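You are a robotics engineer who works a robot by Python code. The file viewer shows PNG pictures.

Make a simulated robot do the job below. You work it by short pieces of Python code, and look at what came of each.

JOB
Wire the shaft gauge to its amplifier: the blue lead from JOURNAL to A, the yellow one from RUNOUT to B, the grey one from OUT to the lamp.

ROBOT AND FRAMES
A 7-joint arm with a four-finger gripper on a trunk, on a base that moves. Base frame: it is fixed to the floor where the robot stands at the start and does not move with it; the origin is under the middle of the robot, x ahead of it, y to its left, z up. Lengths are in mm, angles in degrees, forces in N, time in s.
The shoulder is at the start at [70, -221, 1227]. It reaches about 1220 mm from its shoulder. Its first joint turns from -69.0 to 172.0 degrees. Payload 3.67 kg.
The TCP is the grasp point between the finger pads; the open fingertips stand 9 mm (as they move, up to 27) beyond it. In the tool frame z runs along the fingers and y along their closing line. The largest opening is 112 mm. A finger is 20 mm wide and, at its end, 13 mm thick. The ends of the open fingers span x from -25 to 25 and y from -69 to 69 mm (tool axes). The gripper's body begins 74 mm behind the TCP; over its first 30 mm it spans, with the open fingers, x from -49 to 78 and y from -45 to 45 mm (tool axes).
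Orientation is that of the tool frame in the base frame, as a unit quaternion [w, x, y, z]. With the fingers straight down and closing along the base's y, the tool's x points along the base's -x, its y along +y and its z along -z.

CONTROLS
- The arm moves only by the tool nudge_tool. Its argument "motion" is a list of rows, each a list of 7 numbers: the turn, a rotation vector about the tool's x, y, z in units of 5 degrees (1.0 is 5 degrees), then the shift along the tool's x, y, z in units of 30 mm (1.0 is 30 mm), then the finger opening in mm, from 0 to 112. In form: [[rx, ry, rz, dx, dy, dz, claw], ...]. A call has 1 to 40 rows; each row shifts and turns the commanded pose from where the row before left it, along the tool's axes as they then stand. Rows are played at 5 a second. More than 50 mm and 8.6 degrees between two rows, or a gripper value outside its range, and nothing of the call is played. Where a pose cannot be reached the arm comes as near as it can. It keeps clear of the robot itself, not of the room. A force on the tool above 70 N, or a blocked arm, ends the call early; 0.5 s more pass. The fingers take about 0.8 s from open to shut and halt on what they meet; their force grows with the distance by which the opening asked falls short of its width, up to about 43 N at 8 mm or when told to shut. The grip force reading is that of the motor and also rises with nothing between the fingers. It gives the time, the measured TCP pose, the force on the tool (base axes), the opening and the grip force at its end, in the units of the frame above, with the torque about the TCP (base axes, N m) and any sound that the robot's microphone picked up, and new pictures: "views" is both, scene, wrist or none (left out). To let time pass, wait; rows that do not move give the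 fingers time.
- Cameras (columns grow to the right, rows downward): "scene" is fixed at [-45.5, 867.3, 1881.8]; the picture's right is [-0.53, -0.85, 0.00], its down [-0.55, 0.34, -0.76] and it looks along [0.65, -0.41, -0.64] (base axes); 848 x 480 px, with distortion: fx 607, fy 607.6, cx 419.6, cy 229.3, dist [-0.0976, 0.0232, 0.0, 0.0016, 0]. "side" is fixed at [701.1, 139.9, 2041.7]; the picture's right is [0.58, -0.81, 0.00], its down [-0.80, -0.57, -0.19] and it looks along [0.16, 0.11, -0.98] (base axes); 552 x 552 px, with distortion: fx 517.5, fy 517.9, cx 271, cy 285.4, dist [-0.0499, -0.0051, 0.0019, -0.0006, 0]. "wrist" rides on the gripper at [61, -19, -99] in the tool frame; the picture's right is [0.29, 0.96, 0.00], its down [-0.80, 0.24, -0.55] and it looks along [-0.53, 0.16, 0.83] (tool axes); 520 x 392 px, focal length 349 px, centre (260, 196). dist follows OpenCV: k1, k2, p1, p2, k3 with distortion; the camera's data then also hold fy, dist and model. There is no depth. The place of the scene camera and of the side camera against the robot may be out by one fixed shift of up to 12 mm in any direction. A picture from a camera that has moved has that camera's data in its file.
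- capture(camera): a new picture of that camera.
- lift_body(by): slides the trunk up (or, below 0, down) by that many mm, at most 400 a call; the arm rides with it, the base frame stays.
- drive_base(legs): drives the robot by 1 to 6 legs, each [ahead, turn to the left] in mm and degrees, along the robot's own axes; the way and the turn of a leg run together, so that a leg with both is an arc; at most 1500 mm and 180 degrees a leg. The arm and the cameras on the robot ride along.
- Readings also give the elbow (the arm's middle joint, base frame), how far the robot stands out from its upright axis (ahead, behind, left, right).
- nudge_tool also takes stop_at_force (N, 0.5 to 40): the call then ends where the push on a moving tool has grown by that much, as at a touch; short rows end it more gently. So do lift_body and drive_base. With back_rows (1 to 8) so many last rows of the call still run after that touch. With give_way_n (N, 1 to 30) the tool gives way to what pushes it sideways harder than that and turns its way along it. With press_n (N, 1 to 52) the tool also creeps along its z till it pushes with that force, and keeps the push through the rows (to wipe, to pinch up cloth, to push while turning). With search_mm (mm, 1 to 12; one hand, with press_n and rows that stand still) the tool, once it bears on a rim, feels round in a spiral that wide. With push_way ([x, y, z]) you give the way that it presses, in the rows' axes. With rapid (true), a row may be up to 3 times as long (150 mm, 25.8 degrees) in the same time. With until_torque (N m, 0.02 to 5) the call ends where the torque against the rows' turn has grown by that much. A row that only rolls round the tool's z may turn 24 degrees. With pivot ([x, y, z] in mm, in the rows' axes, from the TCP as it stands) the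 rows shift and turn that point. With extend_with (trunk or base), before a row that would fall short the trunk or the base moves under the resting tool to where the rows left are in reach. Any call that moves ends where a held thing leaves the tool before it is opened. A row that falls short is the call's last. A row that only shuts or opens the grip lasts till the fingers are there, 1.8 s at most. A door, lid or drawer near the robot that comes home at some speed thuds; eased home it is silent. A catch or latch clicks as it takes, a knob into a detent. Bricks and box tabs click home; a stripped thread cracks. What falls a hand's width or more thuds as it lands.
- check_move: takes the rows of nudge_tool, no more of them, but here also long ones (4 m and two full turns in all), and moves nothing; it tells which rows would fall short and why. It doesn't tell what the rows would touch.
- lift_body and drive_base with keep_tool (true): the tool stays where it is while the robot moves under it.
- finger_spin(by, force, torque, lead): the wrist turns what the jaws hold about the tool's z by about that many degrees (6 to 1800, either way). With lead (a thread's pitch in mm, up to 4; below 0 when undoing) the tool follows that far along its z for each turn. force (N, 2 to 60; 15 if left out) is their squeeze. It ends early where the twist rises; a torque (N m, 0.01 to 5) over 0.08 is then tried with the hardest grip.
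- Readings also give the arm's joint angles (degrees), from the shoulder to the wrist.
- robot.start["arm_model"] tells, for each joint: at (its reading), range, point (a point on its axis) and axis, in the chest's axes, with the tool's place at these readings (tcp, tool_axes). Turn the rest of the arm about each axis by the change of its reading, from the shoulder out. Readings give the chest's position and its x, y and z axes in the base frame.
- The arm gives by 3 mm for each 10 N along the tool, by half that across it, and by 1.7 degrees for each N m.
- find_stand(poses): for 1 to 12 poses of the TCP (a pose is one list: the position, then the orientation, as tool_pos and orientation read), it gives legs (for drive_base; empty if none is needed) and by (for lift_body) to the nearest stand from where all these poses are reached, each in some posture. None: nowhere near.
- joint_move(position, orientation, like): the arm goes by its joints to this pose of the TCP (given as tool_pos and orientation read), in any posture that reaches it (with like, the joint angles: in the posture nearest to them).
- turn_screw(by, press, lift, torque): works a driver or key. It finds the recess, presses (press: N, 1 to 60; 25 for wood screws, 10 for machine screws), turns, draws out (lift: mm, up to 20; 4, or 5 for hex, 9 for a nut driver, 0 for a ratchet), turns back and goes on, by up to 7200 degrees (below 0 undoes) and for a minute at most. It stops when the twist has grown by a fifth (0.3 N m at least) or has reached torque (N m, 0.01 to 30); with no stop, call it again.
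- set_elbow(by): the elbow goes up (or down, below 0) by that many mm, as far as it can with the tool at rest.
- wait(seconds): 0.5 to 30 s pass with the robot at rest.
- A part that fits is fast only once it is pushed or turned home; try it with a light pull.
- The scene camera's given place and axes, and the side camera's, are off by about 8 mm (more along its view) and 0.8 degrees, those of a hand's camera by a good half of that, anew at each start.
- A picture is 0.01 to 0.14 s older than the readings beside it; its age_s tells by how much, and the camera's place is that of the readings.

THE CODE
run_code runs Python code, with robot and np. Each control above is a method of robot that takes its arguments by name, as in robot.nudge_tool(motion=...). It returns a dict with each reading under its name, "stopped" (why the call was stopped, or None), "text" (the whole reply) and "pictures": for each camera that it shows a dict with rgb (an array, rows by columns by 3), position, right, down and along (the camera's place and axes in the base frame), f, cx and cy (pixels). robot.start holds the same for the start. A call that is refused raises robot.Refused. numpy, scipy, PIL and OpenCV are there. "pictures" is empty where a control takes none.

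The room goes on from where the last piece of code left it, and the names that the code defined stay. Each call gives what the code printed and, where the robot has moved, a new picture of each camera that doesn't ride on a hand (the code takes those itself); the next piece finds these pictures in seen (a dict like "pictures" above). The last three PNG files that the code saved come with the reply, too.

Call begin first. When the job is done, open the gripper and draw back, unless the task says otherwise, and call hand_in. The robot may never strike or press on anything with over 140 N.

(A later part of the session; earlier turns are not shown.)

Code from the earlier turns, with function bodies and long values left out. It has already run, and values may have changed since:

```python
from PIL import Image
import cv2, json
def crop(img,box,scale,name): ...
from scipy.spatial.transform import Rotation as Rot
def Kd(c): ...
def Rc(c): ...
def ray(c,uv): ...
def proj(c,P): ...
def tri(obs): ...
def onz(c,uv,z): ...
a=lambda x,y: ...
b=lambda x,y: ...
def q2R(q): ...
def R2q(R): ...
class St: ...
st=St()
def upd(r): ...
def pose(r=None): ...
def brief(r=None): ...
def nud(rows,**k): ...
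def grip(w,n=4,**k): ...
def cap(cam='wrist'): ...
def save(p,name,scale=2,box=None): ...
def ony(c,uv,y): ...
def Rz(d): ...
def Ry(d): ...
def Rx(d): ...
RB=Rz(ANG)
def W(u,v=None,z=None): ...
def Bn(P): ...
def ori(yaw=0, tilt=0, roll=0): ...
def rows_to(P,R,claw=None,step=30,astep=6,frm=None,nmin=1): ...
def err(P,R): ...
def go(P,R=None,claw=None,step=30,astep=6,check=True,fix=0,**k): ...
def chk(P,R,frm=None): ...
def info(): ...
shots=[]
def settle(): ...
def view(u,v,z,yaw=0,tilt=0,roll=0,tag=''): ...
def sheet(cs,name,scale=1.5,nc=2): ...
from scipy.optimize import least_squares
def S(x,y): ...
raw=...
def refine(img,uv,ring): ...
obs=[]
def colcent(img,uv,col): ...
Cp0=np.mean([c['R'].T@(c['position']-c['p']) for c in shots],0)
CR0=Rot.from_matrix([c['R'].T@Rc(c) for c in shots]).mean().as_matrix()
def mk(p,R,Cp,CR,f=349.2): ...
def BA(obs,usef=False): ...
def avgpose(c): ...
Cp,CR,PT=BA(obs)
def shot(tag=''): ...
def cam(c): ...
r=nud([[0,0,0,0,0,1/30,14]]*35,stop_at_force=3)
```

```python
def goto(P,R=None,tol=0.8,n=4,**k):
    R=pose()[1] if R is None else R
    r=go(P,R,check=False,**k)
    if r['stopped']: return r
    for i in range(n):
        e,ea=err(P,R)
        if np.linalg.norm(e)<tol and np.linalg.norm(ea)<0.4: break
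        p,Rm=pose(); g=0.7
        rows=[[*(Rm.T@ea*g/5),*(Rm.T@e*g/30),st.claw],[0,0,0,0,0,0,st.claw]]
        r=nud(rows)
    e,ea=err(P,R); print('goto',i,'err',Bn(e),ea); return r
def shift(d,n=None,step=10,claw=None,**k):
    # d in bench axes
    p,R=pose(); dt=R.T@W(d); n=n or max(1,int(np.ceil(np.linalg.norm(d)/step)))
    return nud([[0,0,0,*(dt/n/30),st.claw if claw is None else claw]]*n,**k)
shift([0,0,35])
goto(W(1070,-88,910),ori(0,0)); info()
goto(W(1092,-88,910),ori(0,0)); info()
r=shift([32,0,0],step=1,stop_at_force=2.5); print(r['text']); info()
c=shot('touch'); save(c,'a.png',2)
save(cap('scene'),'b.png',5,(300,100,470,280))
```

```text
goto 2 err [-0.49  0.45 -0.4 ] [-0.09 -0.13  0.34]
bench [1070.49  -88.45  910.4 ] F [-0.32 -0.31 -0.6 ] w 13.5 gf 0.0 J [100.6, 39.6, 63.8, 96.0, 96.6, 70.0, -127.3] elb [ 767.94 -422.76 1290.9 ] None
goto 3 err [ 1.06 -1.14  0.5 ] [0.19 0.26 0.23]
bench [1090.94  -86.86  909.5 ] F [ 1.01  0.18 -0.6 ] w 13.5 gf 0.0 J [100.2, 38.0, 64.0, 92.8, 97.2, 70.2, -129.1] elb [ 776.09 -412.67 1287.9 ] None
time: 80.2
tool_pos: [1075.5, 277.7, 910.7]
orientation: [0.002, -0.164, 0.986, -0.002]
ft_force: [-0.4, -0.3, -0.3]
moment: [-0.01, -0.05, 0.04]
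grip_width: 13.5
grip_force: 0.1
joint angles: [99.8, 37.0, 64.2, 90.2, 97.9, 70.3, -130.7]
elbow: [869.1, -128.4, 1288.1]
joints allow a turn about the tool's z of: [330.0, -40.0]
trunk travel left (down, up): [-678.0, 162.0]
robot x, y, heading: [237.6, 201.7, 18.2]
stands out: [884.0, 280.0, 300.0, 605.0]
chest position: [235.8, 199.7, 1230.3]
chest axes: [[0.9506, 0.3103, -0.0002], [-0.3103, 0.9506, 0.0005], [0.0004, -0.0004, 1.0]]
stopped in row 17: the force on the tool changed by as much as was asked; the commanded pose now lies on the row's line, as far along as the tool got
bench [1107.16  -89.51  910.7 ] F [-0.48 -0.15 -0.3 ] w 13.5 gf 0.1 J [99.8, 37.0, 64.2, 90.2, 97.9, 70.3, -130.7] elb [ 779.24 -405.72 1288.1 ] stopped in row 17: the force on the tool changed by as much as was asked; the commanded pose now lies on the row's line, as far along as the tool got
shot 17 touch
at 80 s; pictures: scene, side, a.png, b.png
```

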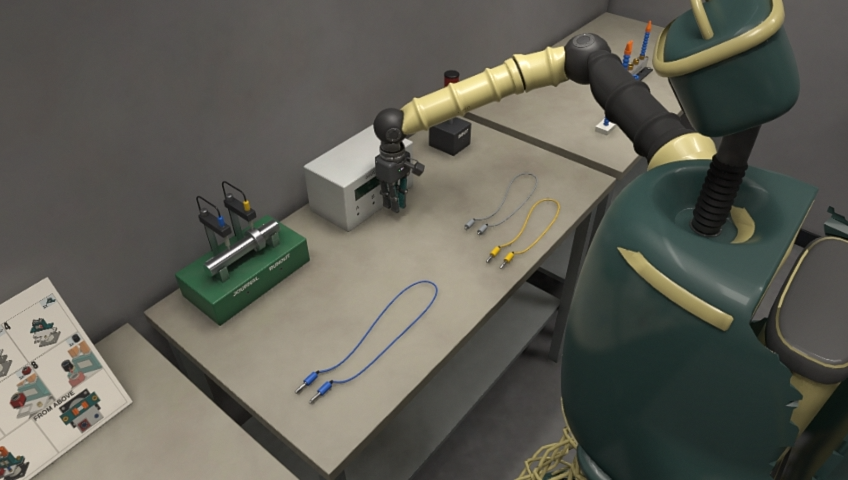

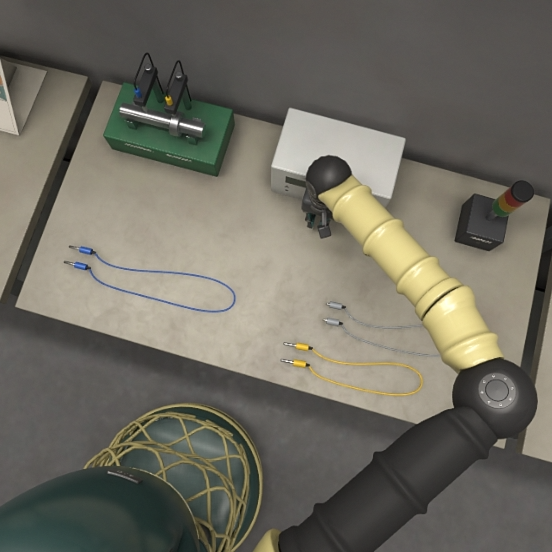

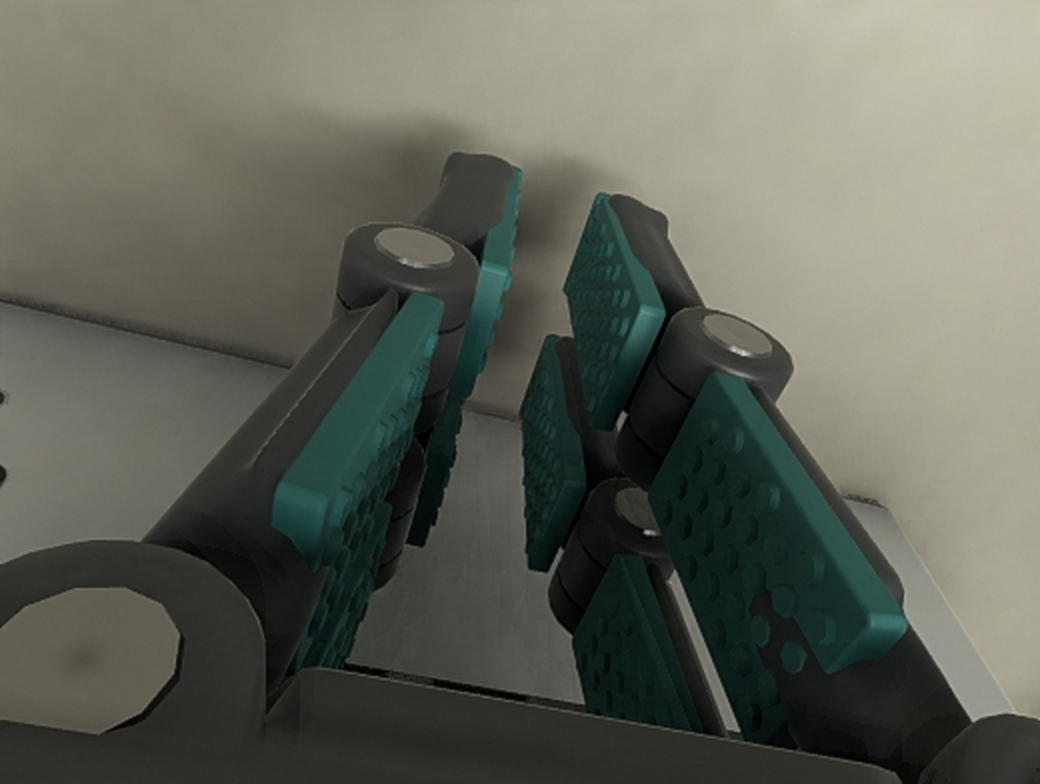

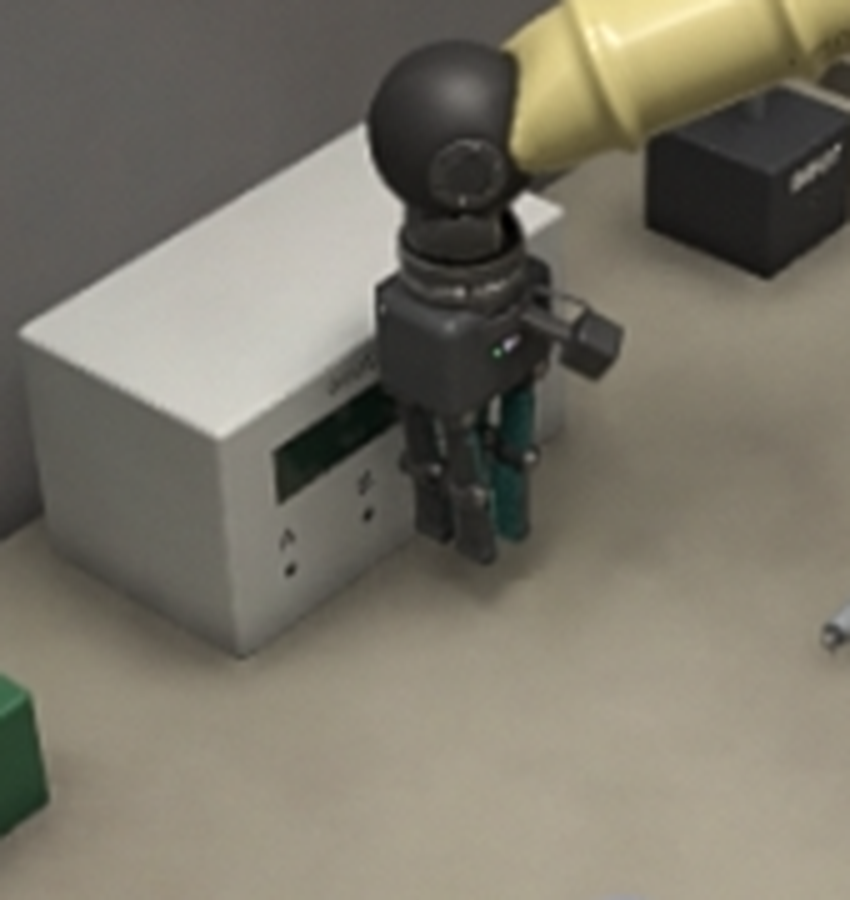

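```python
shift([-60,0,0],step=20)
go(W(850,250,1180),ori(0,0),check=False); info()
J=list(st.r['joint angles']); like=J[:4]+[J[4]-180,-J[5],J[6]+180-45]
try:
    r=upd(robot.joint_move(position=[float(x) for x in W(850,250,1180)],orientation=R2q(ori(45,0)),like=like)); print(r['text'])
except robot.Refused as e: print('refused',e)
info()
```

```text
bench [ 849.01  251.43 1178.6 ] F [0.45 0.69 0.2 ] w 13.5 gf 0.2 J [119.0, 15.5, 80.0, 109.8, 115.9, 79.6, -91.3] elb [ 803.95 -224.95 1472.4 ] None
time: 90.8
tool_pos: [721.9, 513.7, 1179.7]
orientation: [-0.003, -0.533, 0.846, 0.0]
ft_force: [0.5, 0.7, -0.5]
moment: [-0.01, -0.01, 0.0]
grip_width: 13.5
grip_force: 0.1
joint angles: [121.5, 15.1, 77.4, 109.5, -61.8, -77.5, 41.6]
elbow: [819.6, 52.2, 1489.4]
trunk travel left (down, up): [-678.0, 162.0]
robot x, y, heading: [237.6, 201.7, 18.2]
stands out: [624.0, 280.0, 300.0, 396.0]
chest position: [236.0, 199.6, 1229.7]
chest axes: [[0.9506, 0.3103, -0.0001], [-0.3103, 0.9506, 0.0002], [0.0001, -0.0002, 1.0]]
bench [ 850.25  249.2  1179.7 ] F [ 0.7  0.5 -0.5] w 13.5 gf 0.1 J [121.5, 15.1, 77.4, 109.5, -61.8, -77.5, 41.6] elb [ 791.56 -218.86 1489.4 ] None
at 91 s; pictures: scene, side
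```

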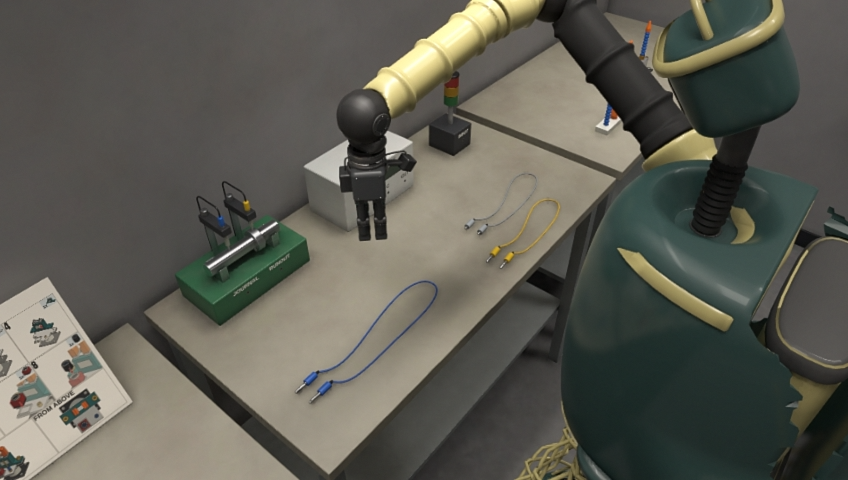

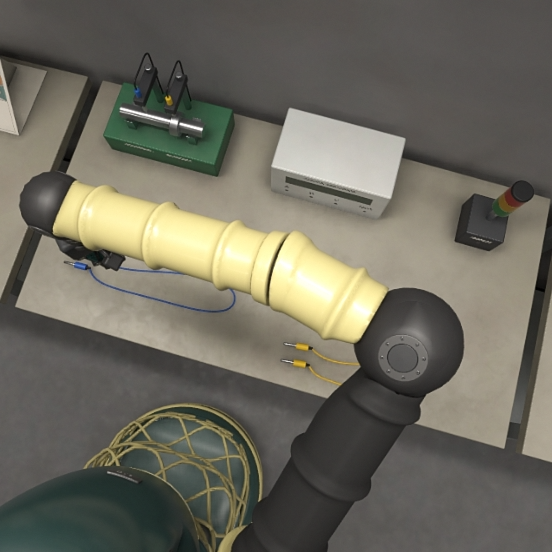

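```python
ZT=850.7
go(W(870,400,1000),ori(90,5),claw=112,check=False)
c1=view(870,400,915,90,5,tag='blue')
save(c1,'a.png',3)
def colmask(img,col):
    im=img.astype(float); R_,G_,B_=im[...,0],im[...,1],im[...,2]
    if col=='b': return (B_-np.maximum(R_,G_))/(B_+15)
    if col=='y': return (np.minimum(R_,G_*1.3)-B_)/(R_+15)
    if col=='g': return (B_-R_)/(B_+15)
import scipy.spatial as sp
def circ(C,d,r,n=48):
    d=d/np.linalg.norm(d); a_=np.cross(d,[0.1,0.2,1]); a_/=np.linalg.norm(a_); b_=np.cross(d,a_); t=np.linspace(0,2*np.pi,n,endpoint=False)
    return C+r*(np.outer(np.cos(t),a_)+np.outer(np.sin(t),b_))
def pj(c,P):
    q=(np.atleast_2d(P)-c['position'])@Rc(c); return c['f']*q[:,:2]/q[:,2:]+[c['cx'],c['cy']]
def hull(c,C,d,r,L):
    P=pj(c,np.vstack([circ(C-d*L/2,d,r),circ(C+d*L/2,d,r)])); return sp.ConvexHull(P)
def draw(c,img,items,name,scale=5,box=None):
    box=box or (0,0,520,392); im=cv2.resize(img[box[1]:box[3],box[0]:box[2]],None,fx=scale,fy=scale,interpolation=cv2.INTER_CUBIC).copy()
    for P,colr,closed in items:
        uv=(pj(c,P)-box[:2]+0.5)*scale-0.5
        if len(uv)==1: cv2.drawMarker(im,tuple(int(round(x)) for x in uv[0]),colr,cv2.MARKER_CROSS,12,1)
        else: cv2.polylines(im,[np.round(uv*8).astype(np.int32)],closed,colr,1,cv2.LINE_AA,3)
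    if name: Image.fromarray(im).save(name)
    return im
def plugitems(C,d,r,L,pl,pr):
    return [(circ(C-d*L/2,d,r),(255,0,0),True),(circ(C+d*L/2,d,r),(255,0,0),True),(circ(C+d*(L/2+pl-pr),d,pr),(0,255,0),True),(np.array([C+d*(L/2+pl)]),(255,0,255),False)]
def contour(img,col,uv,thr,k=9):
    m=cv2.resize(colmask(img,col),None,fx=3,fy=3,interpolation=cv2.INTER_CUBIC)>thr
    m=cv2.morphologyEx(m.astype(np.uint8),cv2.MORPH_CLOSE,np.ones((5,5),np.uint8))
    m=cv2.morphologyEx(m,cv2.MORPH_OPEN,np.ones((k,k),np.uint8))
    n,lab,stt,cen=cv2.connectedComponentsWithStats(m); j=1+np.argmin(np.linalg.norm(cen[1:]/3-uv,axis=1))
    cn=max(cv2.findContours((lab==j).astype(np.uint8),cv2.RETR_EXTERNAL,cv2.CHAIN_APPROX_NONE)[0],key=len)[:,0]
    hv=cv2.convexHull(cn)[:,0].astype(float); keep=[abs(cv2.pointPolygonTest(hv.astype(np.float32),(float(x),float(y)),True))<2.0 for x,y in cn]
    return (cn[keep]+0.5)/3-0.5
def fitplug(cs,C0,h0,col,r=None,L=None,thr=0.25,z=None):
    cns=[contour(c['rgb'],col,pj(cam(c),C0)[0],thr) for c in cs]; cams=[cam(c) for c in cs]
    def un(x):
        r_=r or x[3]; L_=L or x[4]; C=np.array([x[0],x[1],(ZT+r_) if z is None else x[5]]); return C,W(np.cos(np.radians(x[2])),np.sin(np.radians(x[2])),0),r_,L_
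    def f(x):
        C,d,r_,L_=un(x); res=[]
        for c,cn in zip(cams,cns):
            E=hull(c,C,d,r_,L_).equations; res.append((cn@E[:,:2].T+E[:,2]).max(1))
        return np.r_[np.concatenate(res),(x[3:]-[7.5,28,858])*1e-3]
    o=least_squares(f,[C0[0],C0[1],h0,7.5,28,858],loss='soft_l1',f_scale=0.5); C,d,r_,L_=un(o.x)
    print('plug',Bn(C),'head',o.x[2].round(2),'r',round(r_,2),'L',round(L_,2),'rms',np.sqrt(np.mean(o.fun**2)).round(2)); return C,d,o.x[2],r_,L_
for k in ('b1','b2'):
    for cs in ([shots[1]],[shots[2]],[c1]): fitplug(cs,PT[k],90,'b')
    fitplug([shots[0],shots[1],shots[2],c1],PT[k],90,'b',z=True)
f1=fitplug([c1],PT['b1'],90,'b'); f2=fitplug([c1],PT['b2'],90,'b')
draw(cam(c1),c1['rgb'],plugitems(f1[0],f1[1],f1[3],f1[4],26,3)+plugitems(f2[0],f2[1],f2[3],f2[4],26,3),'b.png',5,(130,60,400,280));
```

```text
(array([-1.58, -0.64, -0.6 ]), array([0.04, 0.17, 0.53])) (array([-1.18, -0.54, -0.9 ]), array([0.04, 0.17, 0.53]))
bench [871.29 400.12 915.9 ] F [-0.4   0.67  0.3 ] w 111.9 gf 0.0 J [99.6, -1.7, 70.1, 96.9, -82.9, -64.2, 5.1] elb [ 868.11  -70.54 1304.2 ] None
shot 18 blue
plug [887.75 422.72 857.85] head 92.36 r 7.15 L 27.64 rms 0.26
plug [886.85 422.81 857.81] head 92.05 r 7.11 L 26.91 rms 0.23
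plug [886.64 422.69 857.83] head 92.17 r 7.13 L 27.35 rms 0.19
plug [886.63 422.31 859.02] head 92.16 r 7.07 L 27.08 rms 0.6
plug [848.28 421.08 857.77] head 92.21 r 7.07 L 27.64 rms 0.17
plug [847.6  421.28 857.8 ] head 92.13 r 7.1 L 27.08 rms 0.18
plug [847.16 421.21 857.81] head 92.39 r 7.11 L 27.39 rms 0.21
plug [847.51 420.76 859.13] head 92.29 r 7.03 L 27.16 rms 0.64
plug [886.64 422.69 857.83] head 92.17 r 7.13 L 27.35 rms 0.19
plug [847.16 421.21 857.81] head 92.39 r 7.11 L 27.39 rms 0.21
at 94 s; pictures: scene, side, a.png, b.png
```

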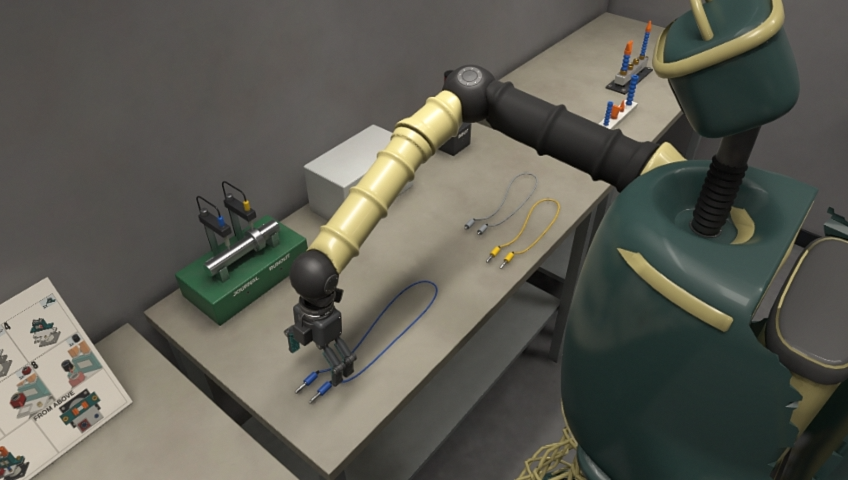

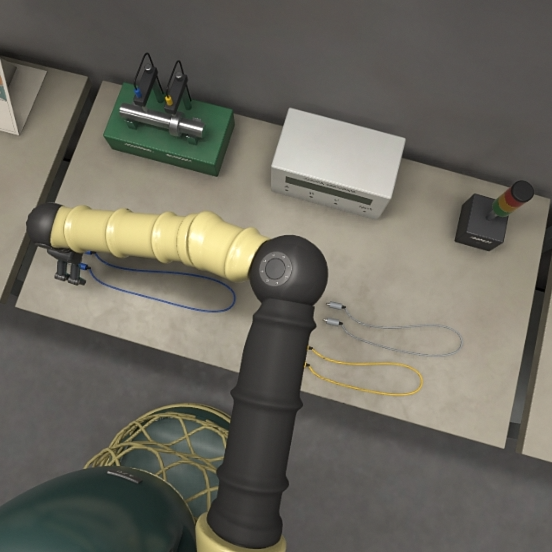

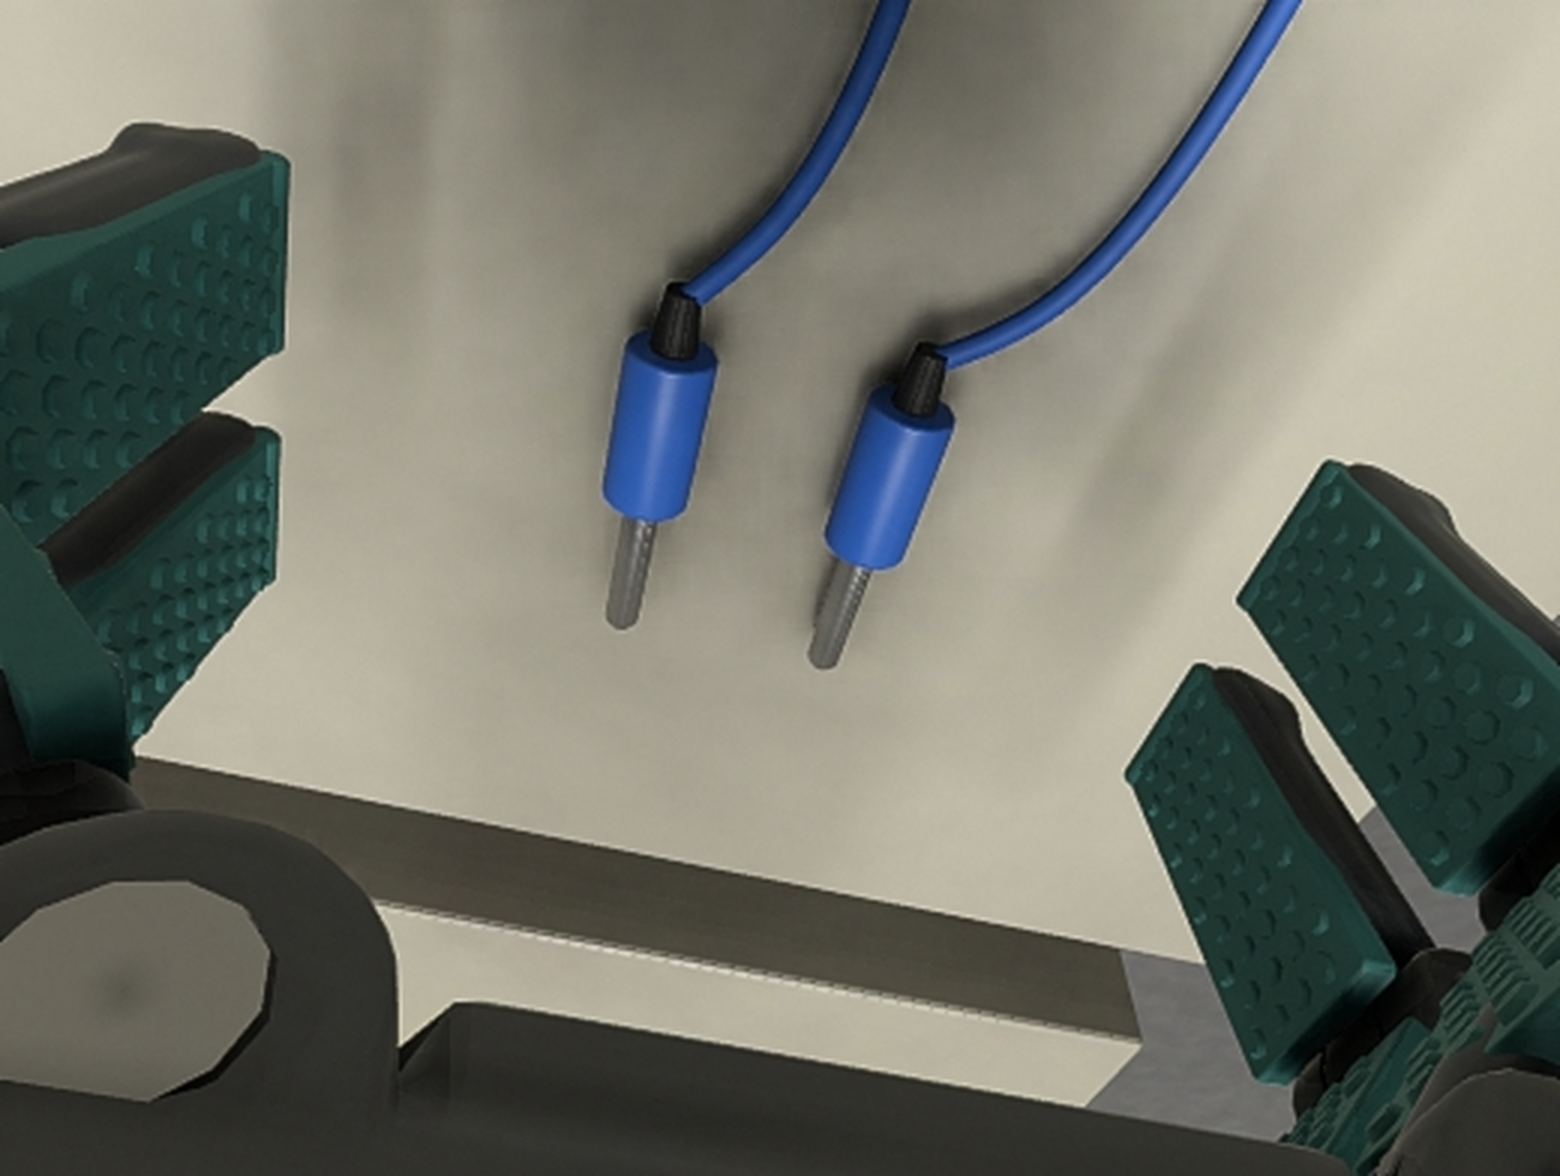

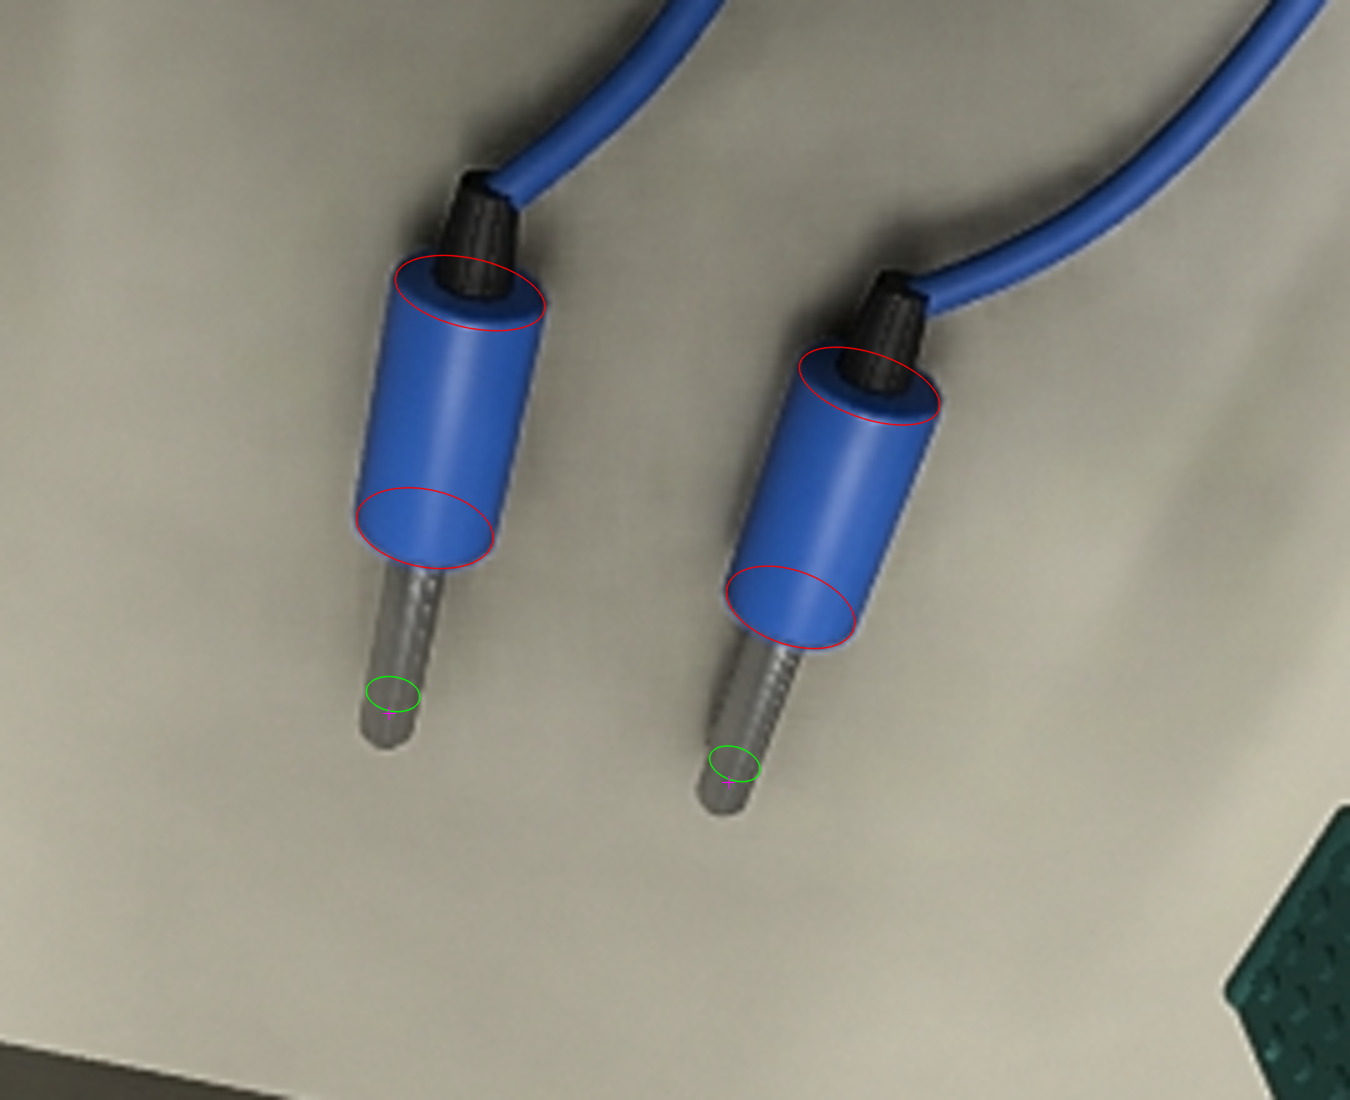

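```python
def ortho(c,cu,cv_,z,half=70,sc=6,name=None,over=None):
    # picture: up=+u, left=+v
    n=int(2*half*sc); jj,ii=np.meshgrid(np.arange(n),np.arange(n)); U=cu+half-ii/sc; V=cv_+half-jj/sc
    P=np.stack([U,V,np.full_like(U,z)],-1).reshape(-1,3)@RB.T
    cc=cam(c) if 'p' in c else c
    uv=(pj(cc,P) if 'p' in c else proj(cc,P)).reshape(n,n,2).astype(np.float32)
    im=cv2.remap(c['rgb'],uv[...,0],uv[...,1],cv2.INTER_CUBIC)
    def px(Pw):
        b_=np.atleast_2d(Pw)@RB; return np.stack([(cv_+half-b_[:,1])*sc,(cu+half-b_[:,0])*sc],-1)
    g=10 if half<100 else 50
    for t in range(int(np.ceil((cu-half)/g))*g,int(cu+half),g):
        y=int((cu+half-t)*sc); cv2.line(im,(0,y),(12,y),(255,0,0)); cv2.putText(im,str(t),(14,y+4),0,0.4,(255,0,0))
    for t in range(int(np.ceil((cv_-half)/g))*g,int(cv_+half),g):
        x=int((cv_+half-t)*sc); cv2.line(im,(x,0),(x,12),(255,0,0)); cv2.putText(im,str(t),(x-12,24),0,0.4,(255,0,0))
    for Pw,colr in (over or []): cv2.polylines(im,[np.round(px(Pw)).astype(np.int32)],True,colr,1,cv2.LINE_AA)
    if name: Image.fromarray(im).save(name)
    return im
def feet(P,R,w_,colr=(255,0,0)):
    out=[]
    for sx in (-1,1):
        for sy in (-1,1):
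            q=np.array([[5*sx,sy*w_/2,26.5],[25*sx,sy*w_/2,26.5],[25*sx,sy*(w_/2+13),26.5],[5*sx,sy*(w_/2+13),26.5]]); out.append((P+q@R.T,colr))
    return out
def grasp_pose(C,h,tilt=5,gl=13,L=28,gap=0.8):
    R=ori(h,tilt); d=W(np.cos(np.radians(h)),np.sin(np.radians(h)),0)
    zt=ZT+gap-(R@np.array([25,0,26.5]))[2]           # rear corner just above the bench
    zz=(C[2]-zt-(R@np.array([-25,0,0]))[2])/R[2,2]    # tool z of the plug axis at the pads' front edge
    E=C+d*(gl-L/2); P=E-R@np.array([-25,0,zz]); return P,R
ov=[]
for f_,colr in ((f1,(255,0,0)),(f2,(0,200,0))):
    P,R=grasp_pose(f_[0],f_[2]); print(Bn(P)); ov+=feet(P,R,22,colr)
ortho(shots[1],860,400,ZT+4,name='a.png',over=ov);
```

```text
[887.7  394.67 880.08]
[848.33 393.2  880.08]
at 94 s; pictures: a.png
```

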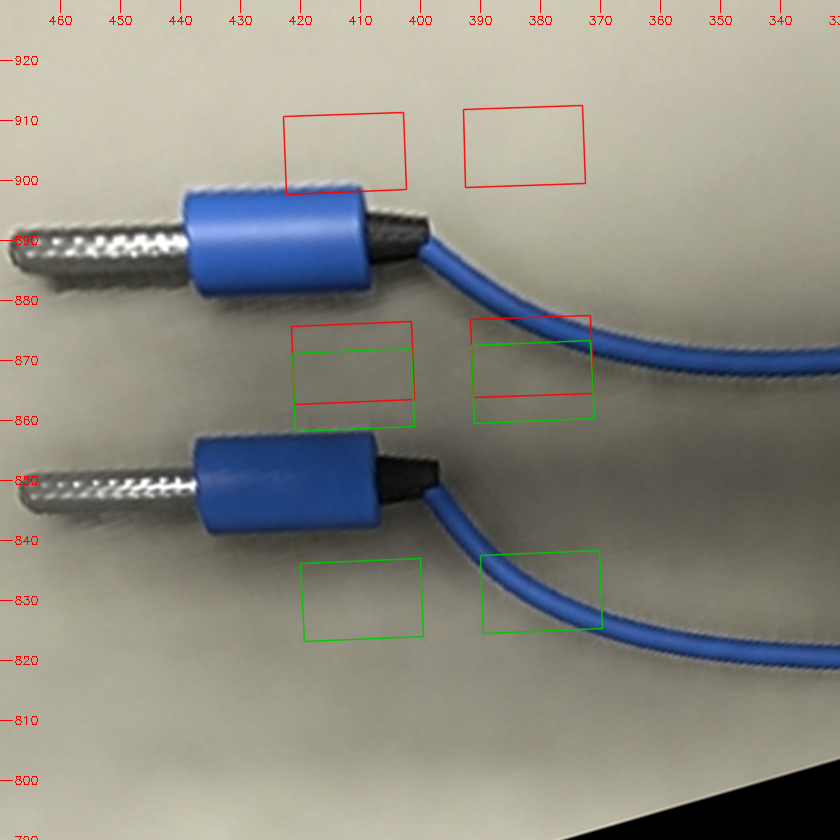

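```python
PL={'b':dict(r=7.2,L=28,pl=30,pr=3.17)}
Pg,Rg=grasp_pose(f1[0],f1[2]-2,tilt=4,gl=15)
goto(Pg+[0,0,22],Rg,claw=36); info()
c=shot('pre'); f=fitplug([c],f1[0],f1[2],'b',r=7.15,L=27.4)
it=plugitems(f[0],f[1],7.2,28,30,3.17)+[(q,colr,True) for q,colr in feet(Pg,Rg,36,(255,255,0))]+[(q,colr,True) for q,colr in feet(c['p'],c['R'],36,(0,255,255))]
draw(cam(c),c['rgb'],it,'a.png',4,(130,20,420,300));
```

```text
goto 3 err [-0.49 -1.   -0.32] [ 0.05  0.03 -0.04]
bench [887.21 398.11 902.  ] F [ 0.15 -0.79  0.3 ] w 35.5 gf 0.1 J [99.0, -2.3, 68.8, 94.3, -82.1, -64.2, 2.0] elb [ 869.74  -63.07 1299.2 ] None
shot 19 pre
plug [886.14 423.18 857.85] head 92.15 r 7.15 L 27.4 rms 0.19
at 98 s; pictures: scene, side, a.png
```

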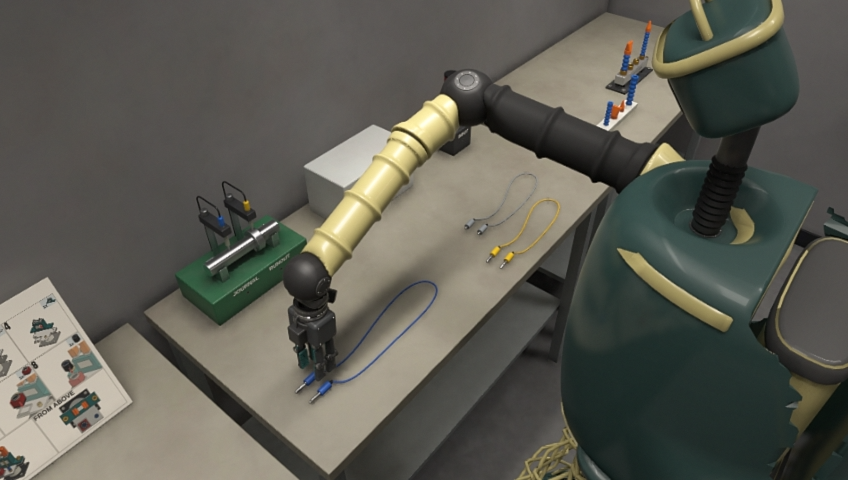

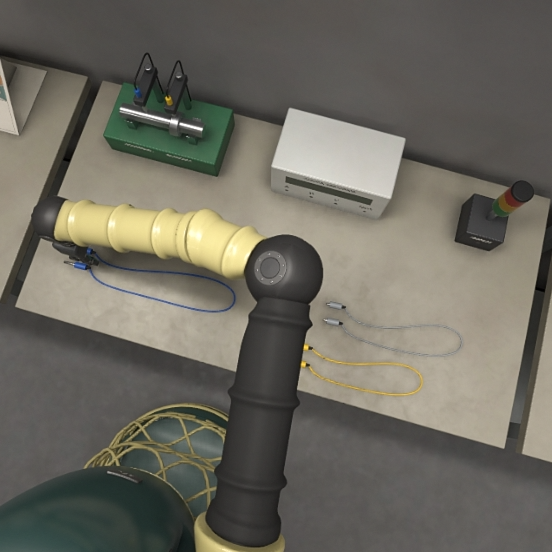

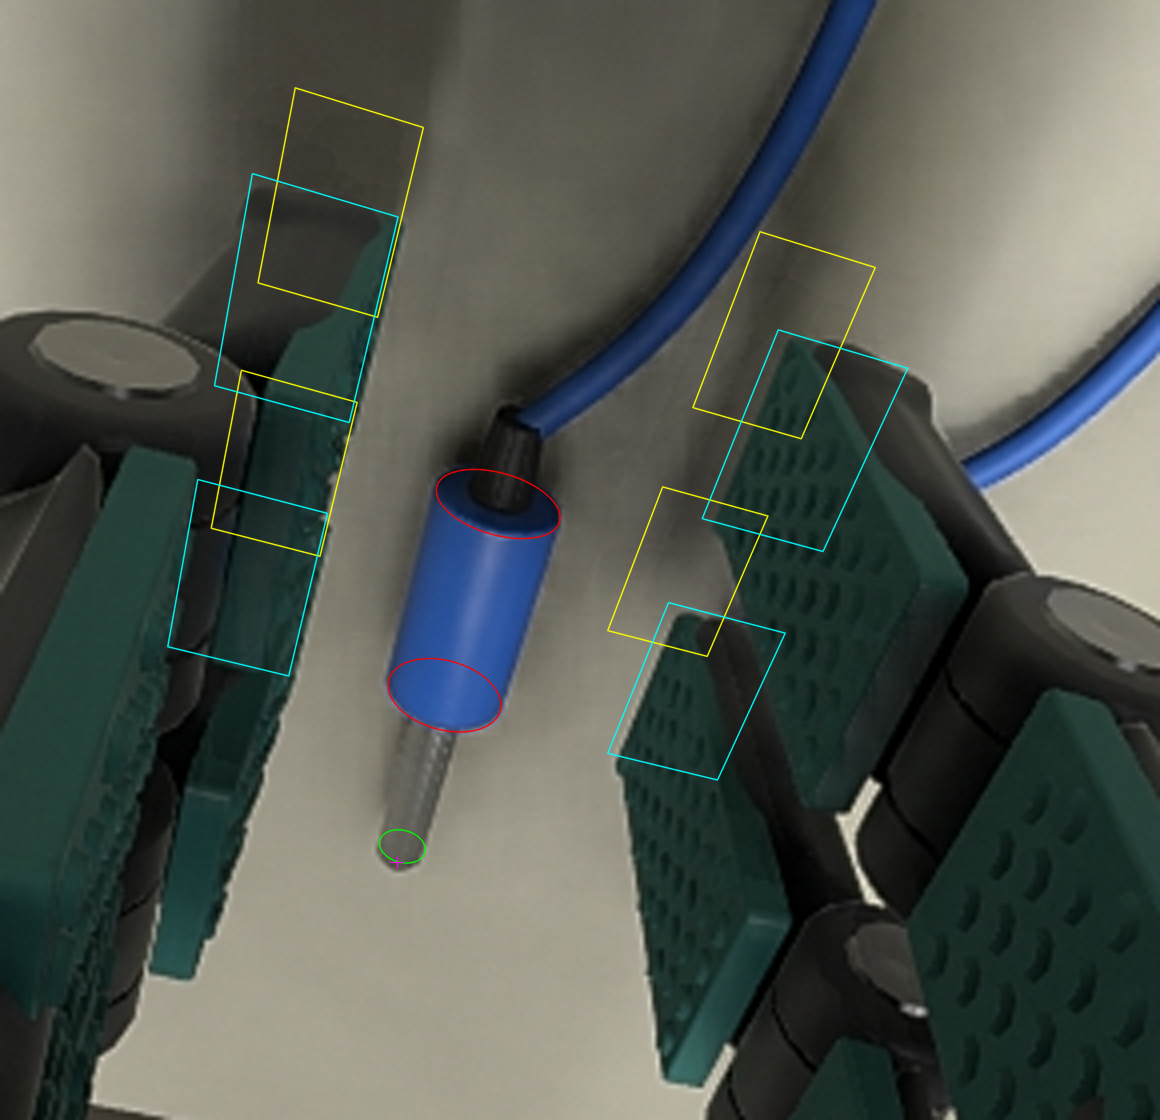

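```python
Pg,Rg=grasp_pose(f[0],f[2]-2,tilt=4,gl=15)
goto(Pg+[0,0,5],Rg,step=4); info()
r=shift([0,0,-8],step=0.7,stop_at_force=3); info()
c=shot('down'); f_=fitplug([c],f[0],f[2],'b',r=7.15,L=27.4)
print(Bn(Pg), c['R'].T@(f_[0]-c['p']))
save(c,'a.png',4,(130,20,420,300))
```

```text
goto 3 err [-0.53 -0.68  0.78] [-0.24 -0.19  0.19]
bench [886.74 398.27 883.9 ] F [ 0.5  -0.39  0.3 ] w 35.5 gf 0.0 J [97.9, -2.5, 67.9, 93.9, -83.1, -63.0, 2.5] elb [ 869.51  -63.73 1287.8 ] None
bench [886.49 398.78 879.  ] F [0.14 1.01 1.3 ] w 35.5 gf 0.1 J [97.9, -2.6, 67.8, 93.9, -83.2, -62.9, 2.6] elb [ 869.17  -63.19 1281.2 ] stopped in row 11: the force on the tool changed by as much as was asked; the commanded pose now lies on the row's line, as far along as the tool got
shot 20 down
plug [886.17 423.87 857.85] head 92.34 r 7.15 L 27.4 rms 0.24
[886.21 397.59 879.68] [-22.82   0.65  22.76]
at 105 s; pictures: scene, side, a.png
```

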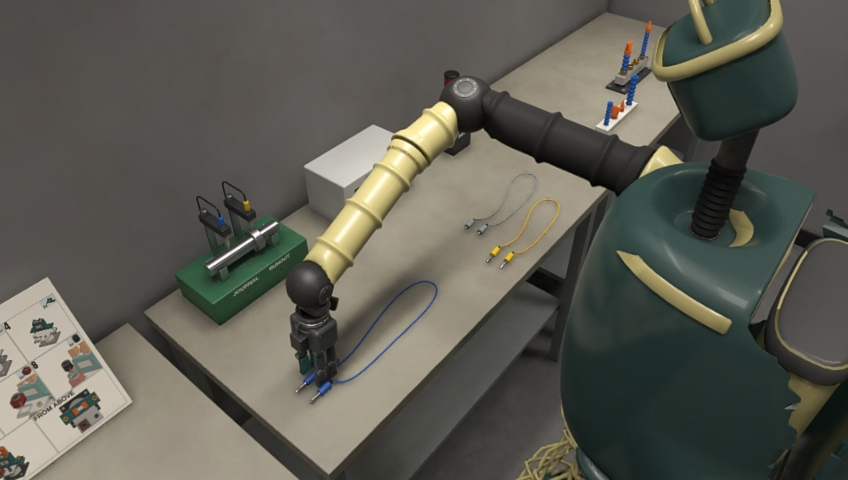

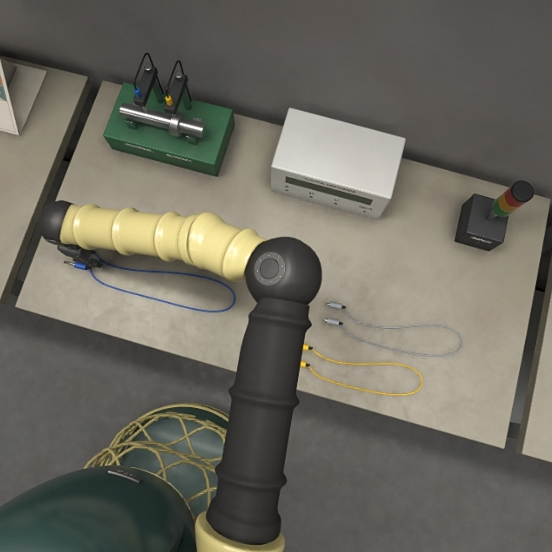

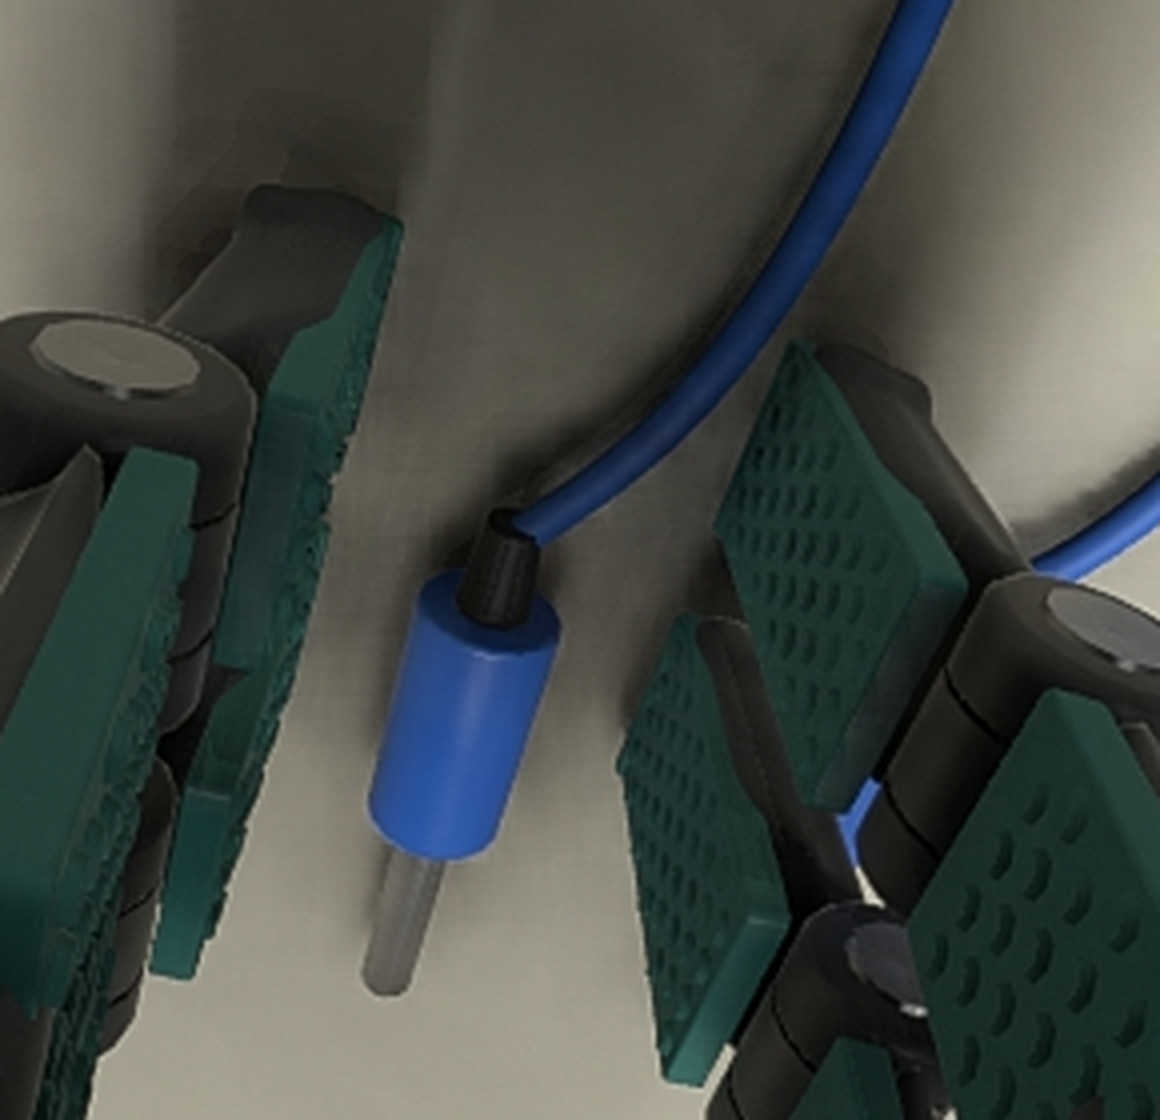

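```python
shift([0,0,0.4])
r=nud([[0,0,0,0,0,0,w_] for w_ in (32,28,24,20,16,12,8,4,0,0,0)]); info()
c0=shot('closed')
shift([0,0,30],step=4); info()
c=shot('lifted')
save(np.hstack([c0['rgb'][60:320,160:360],c['rgb'][60:320,160:360]]),'a.png',4)
```

```text
bench [886.45 398.37 879.2 ] F [-0.29 -0.22 -0.5 ] w 15.3 gf 30.6 J [97.9, -2.5, 67.8, 93.9, -83.1, -62.9, 2.5] elb [ 872.62  -65.76 1279.8 ] None
shot 21 closed
bench [887.29 399.24 907.9 ] F [ 0.39  0.82 -0.1 ] w 15.3 gf 30.2 J [99.4, -2.1, 69.2, 94.5, -81.6, -64.2, 2.3] elb [ 868.85  -66.57 1302.5 ] None
shot 22 lifted
at 110 s; pictures: scene, side, a.png
```

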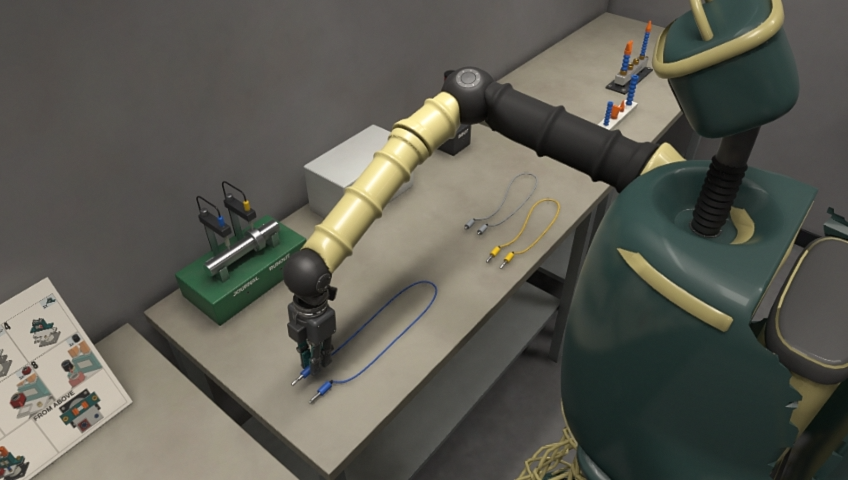

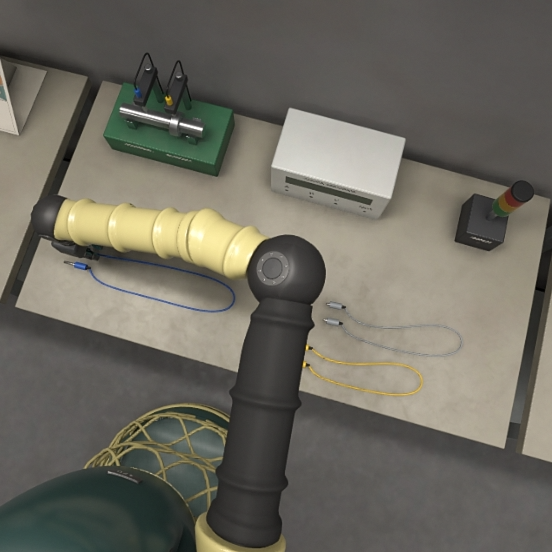

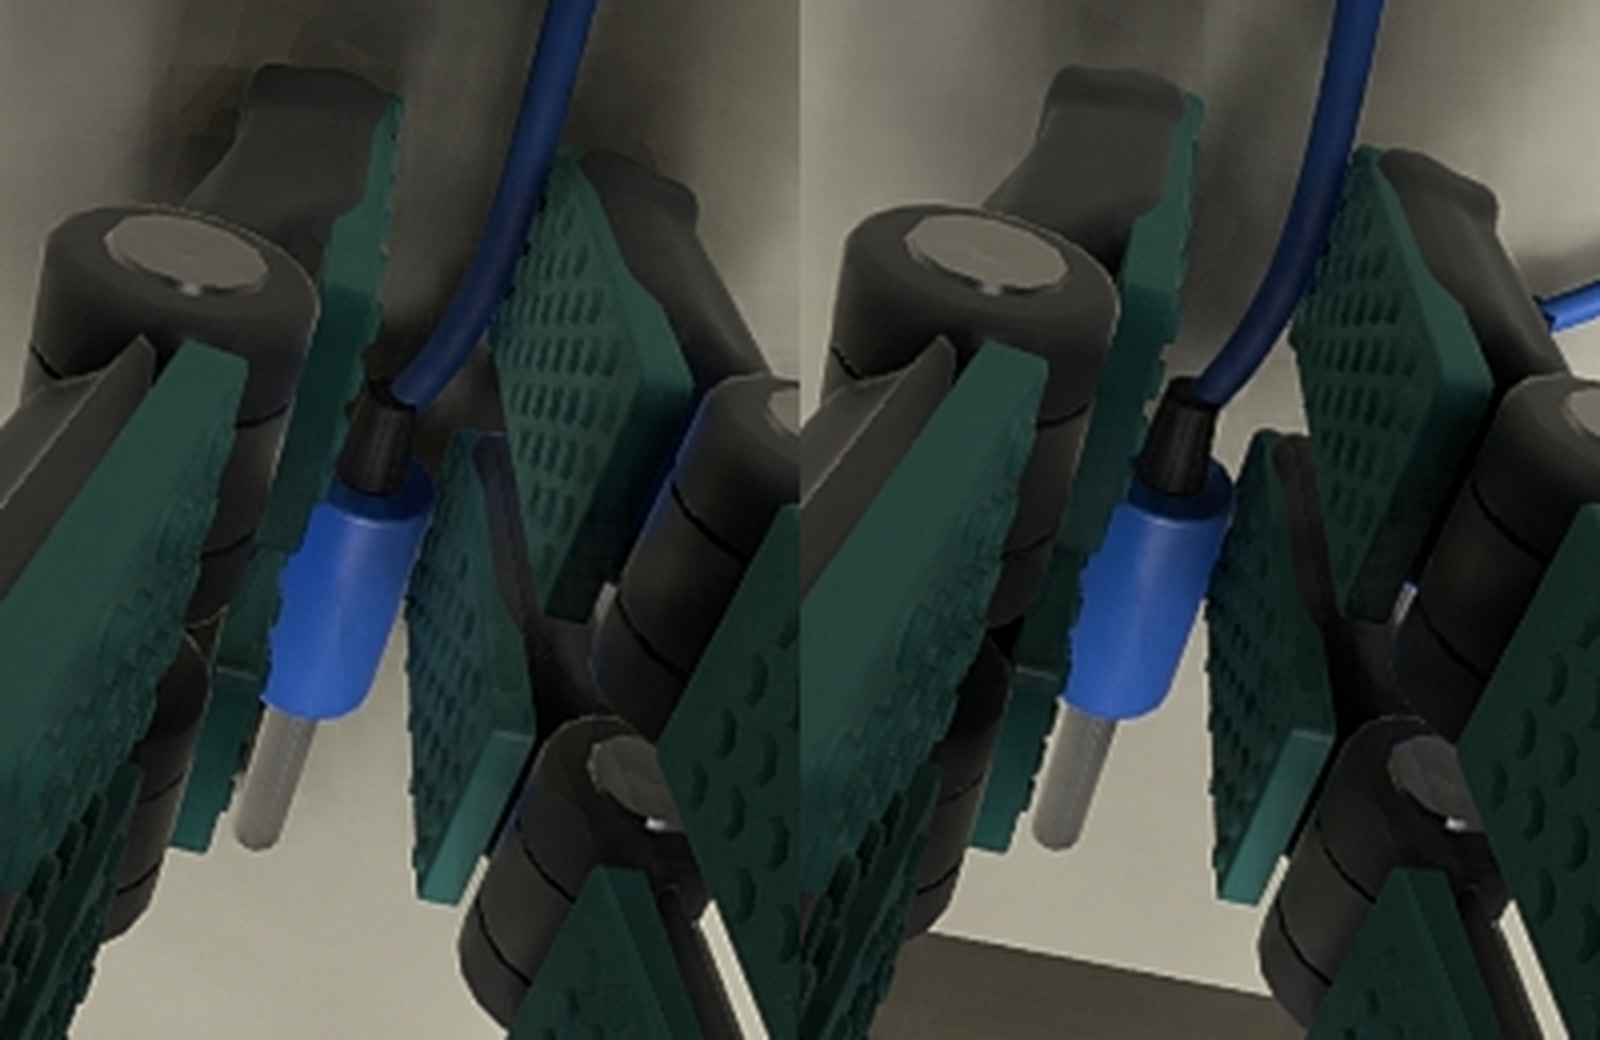

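```python
def CTc(): return mk(np.zeros(3),np.eye(3),Cp,CR)
cd=shots[20]
A_=onz(cam(cd),(386/4+130-.375,973/4+20-.375),ZT+7.3); B_=onz(cam(cd),(490/4+130-.375,612/4+20-.375),ZT+7.3)
print('before',cd['R'].T@(A_-cd['p']),cd['R'].T@(B_-cd['p']),np.linalg.norm(A_-B_))
A_=onz(cam(c0),(258/4+160-.375,829/4+60-.375),ZT+7.3); B_=onz(cam(c0),(378/4+160-.375,484/4+60-.375),ZT+7.3)
tipT=c0['R'].T@(A_-c0['p']); rearT=c0['R'].T@(B_-c0['p'])
print('after',tipT,rearT,np.linalg.norm(A_-B_))
dT=(tipT-rearT)/np.linalg.norm(tipT-rearT); print(dT)
draw(CTc(),c['rgb'],plugitems(rearT+dT*14,dT,7.3,28,30,3.17),'a.png',7,(190,130,310,300));
```

```text
before [-64.03   2.04  25.71] [-8.58 -0.03 21.54] 55.65284730527947
after [-67.39   1.77  26.1 ] [-12.2    1.82  21.98] 55.34157726490406
[-1.   -0.    0.07]
at 110 s; pictures: a.png
```

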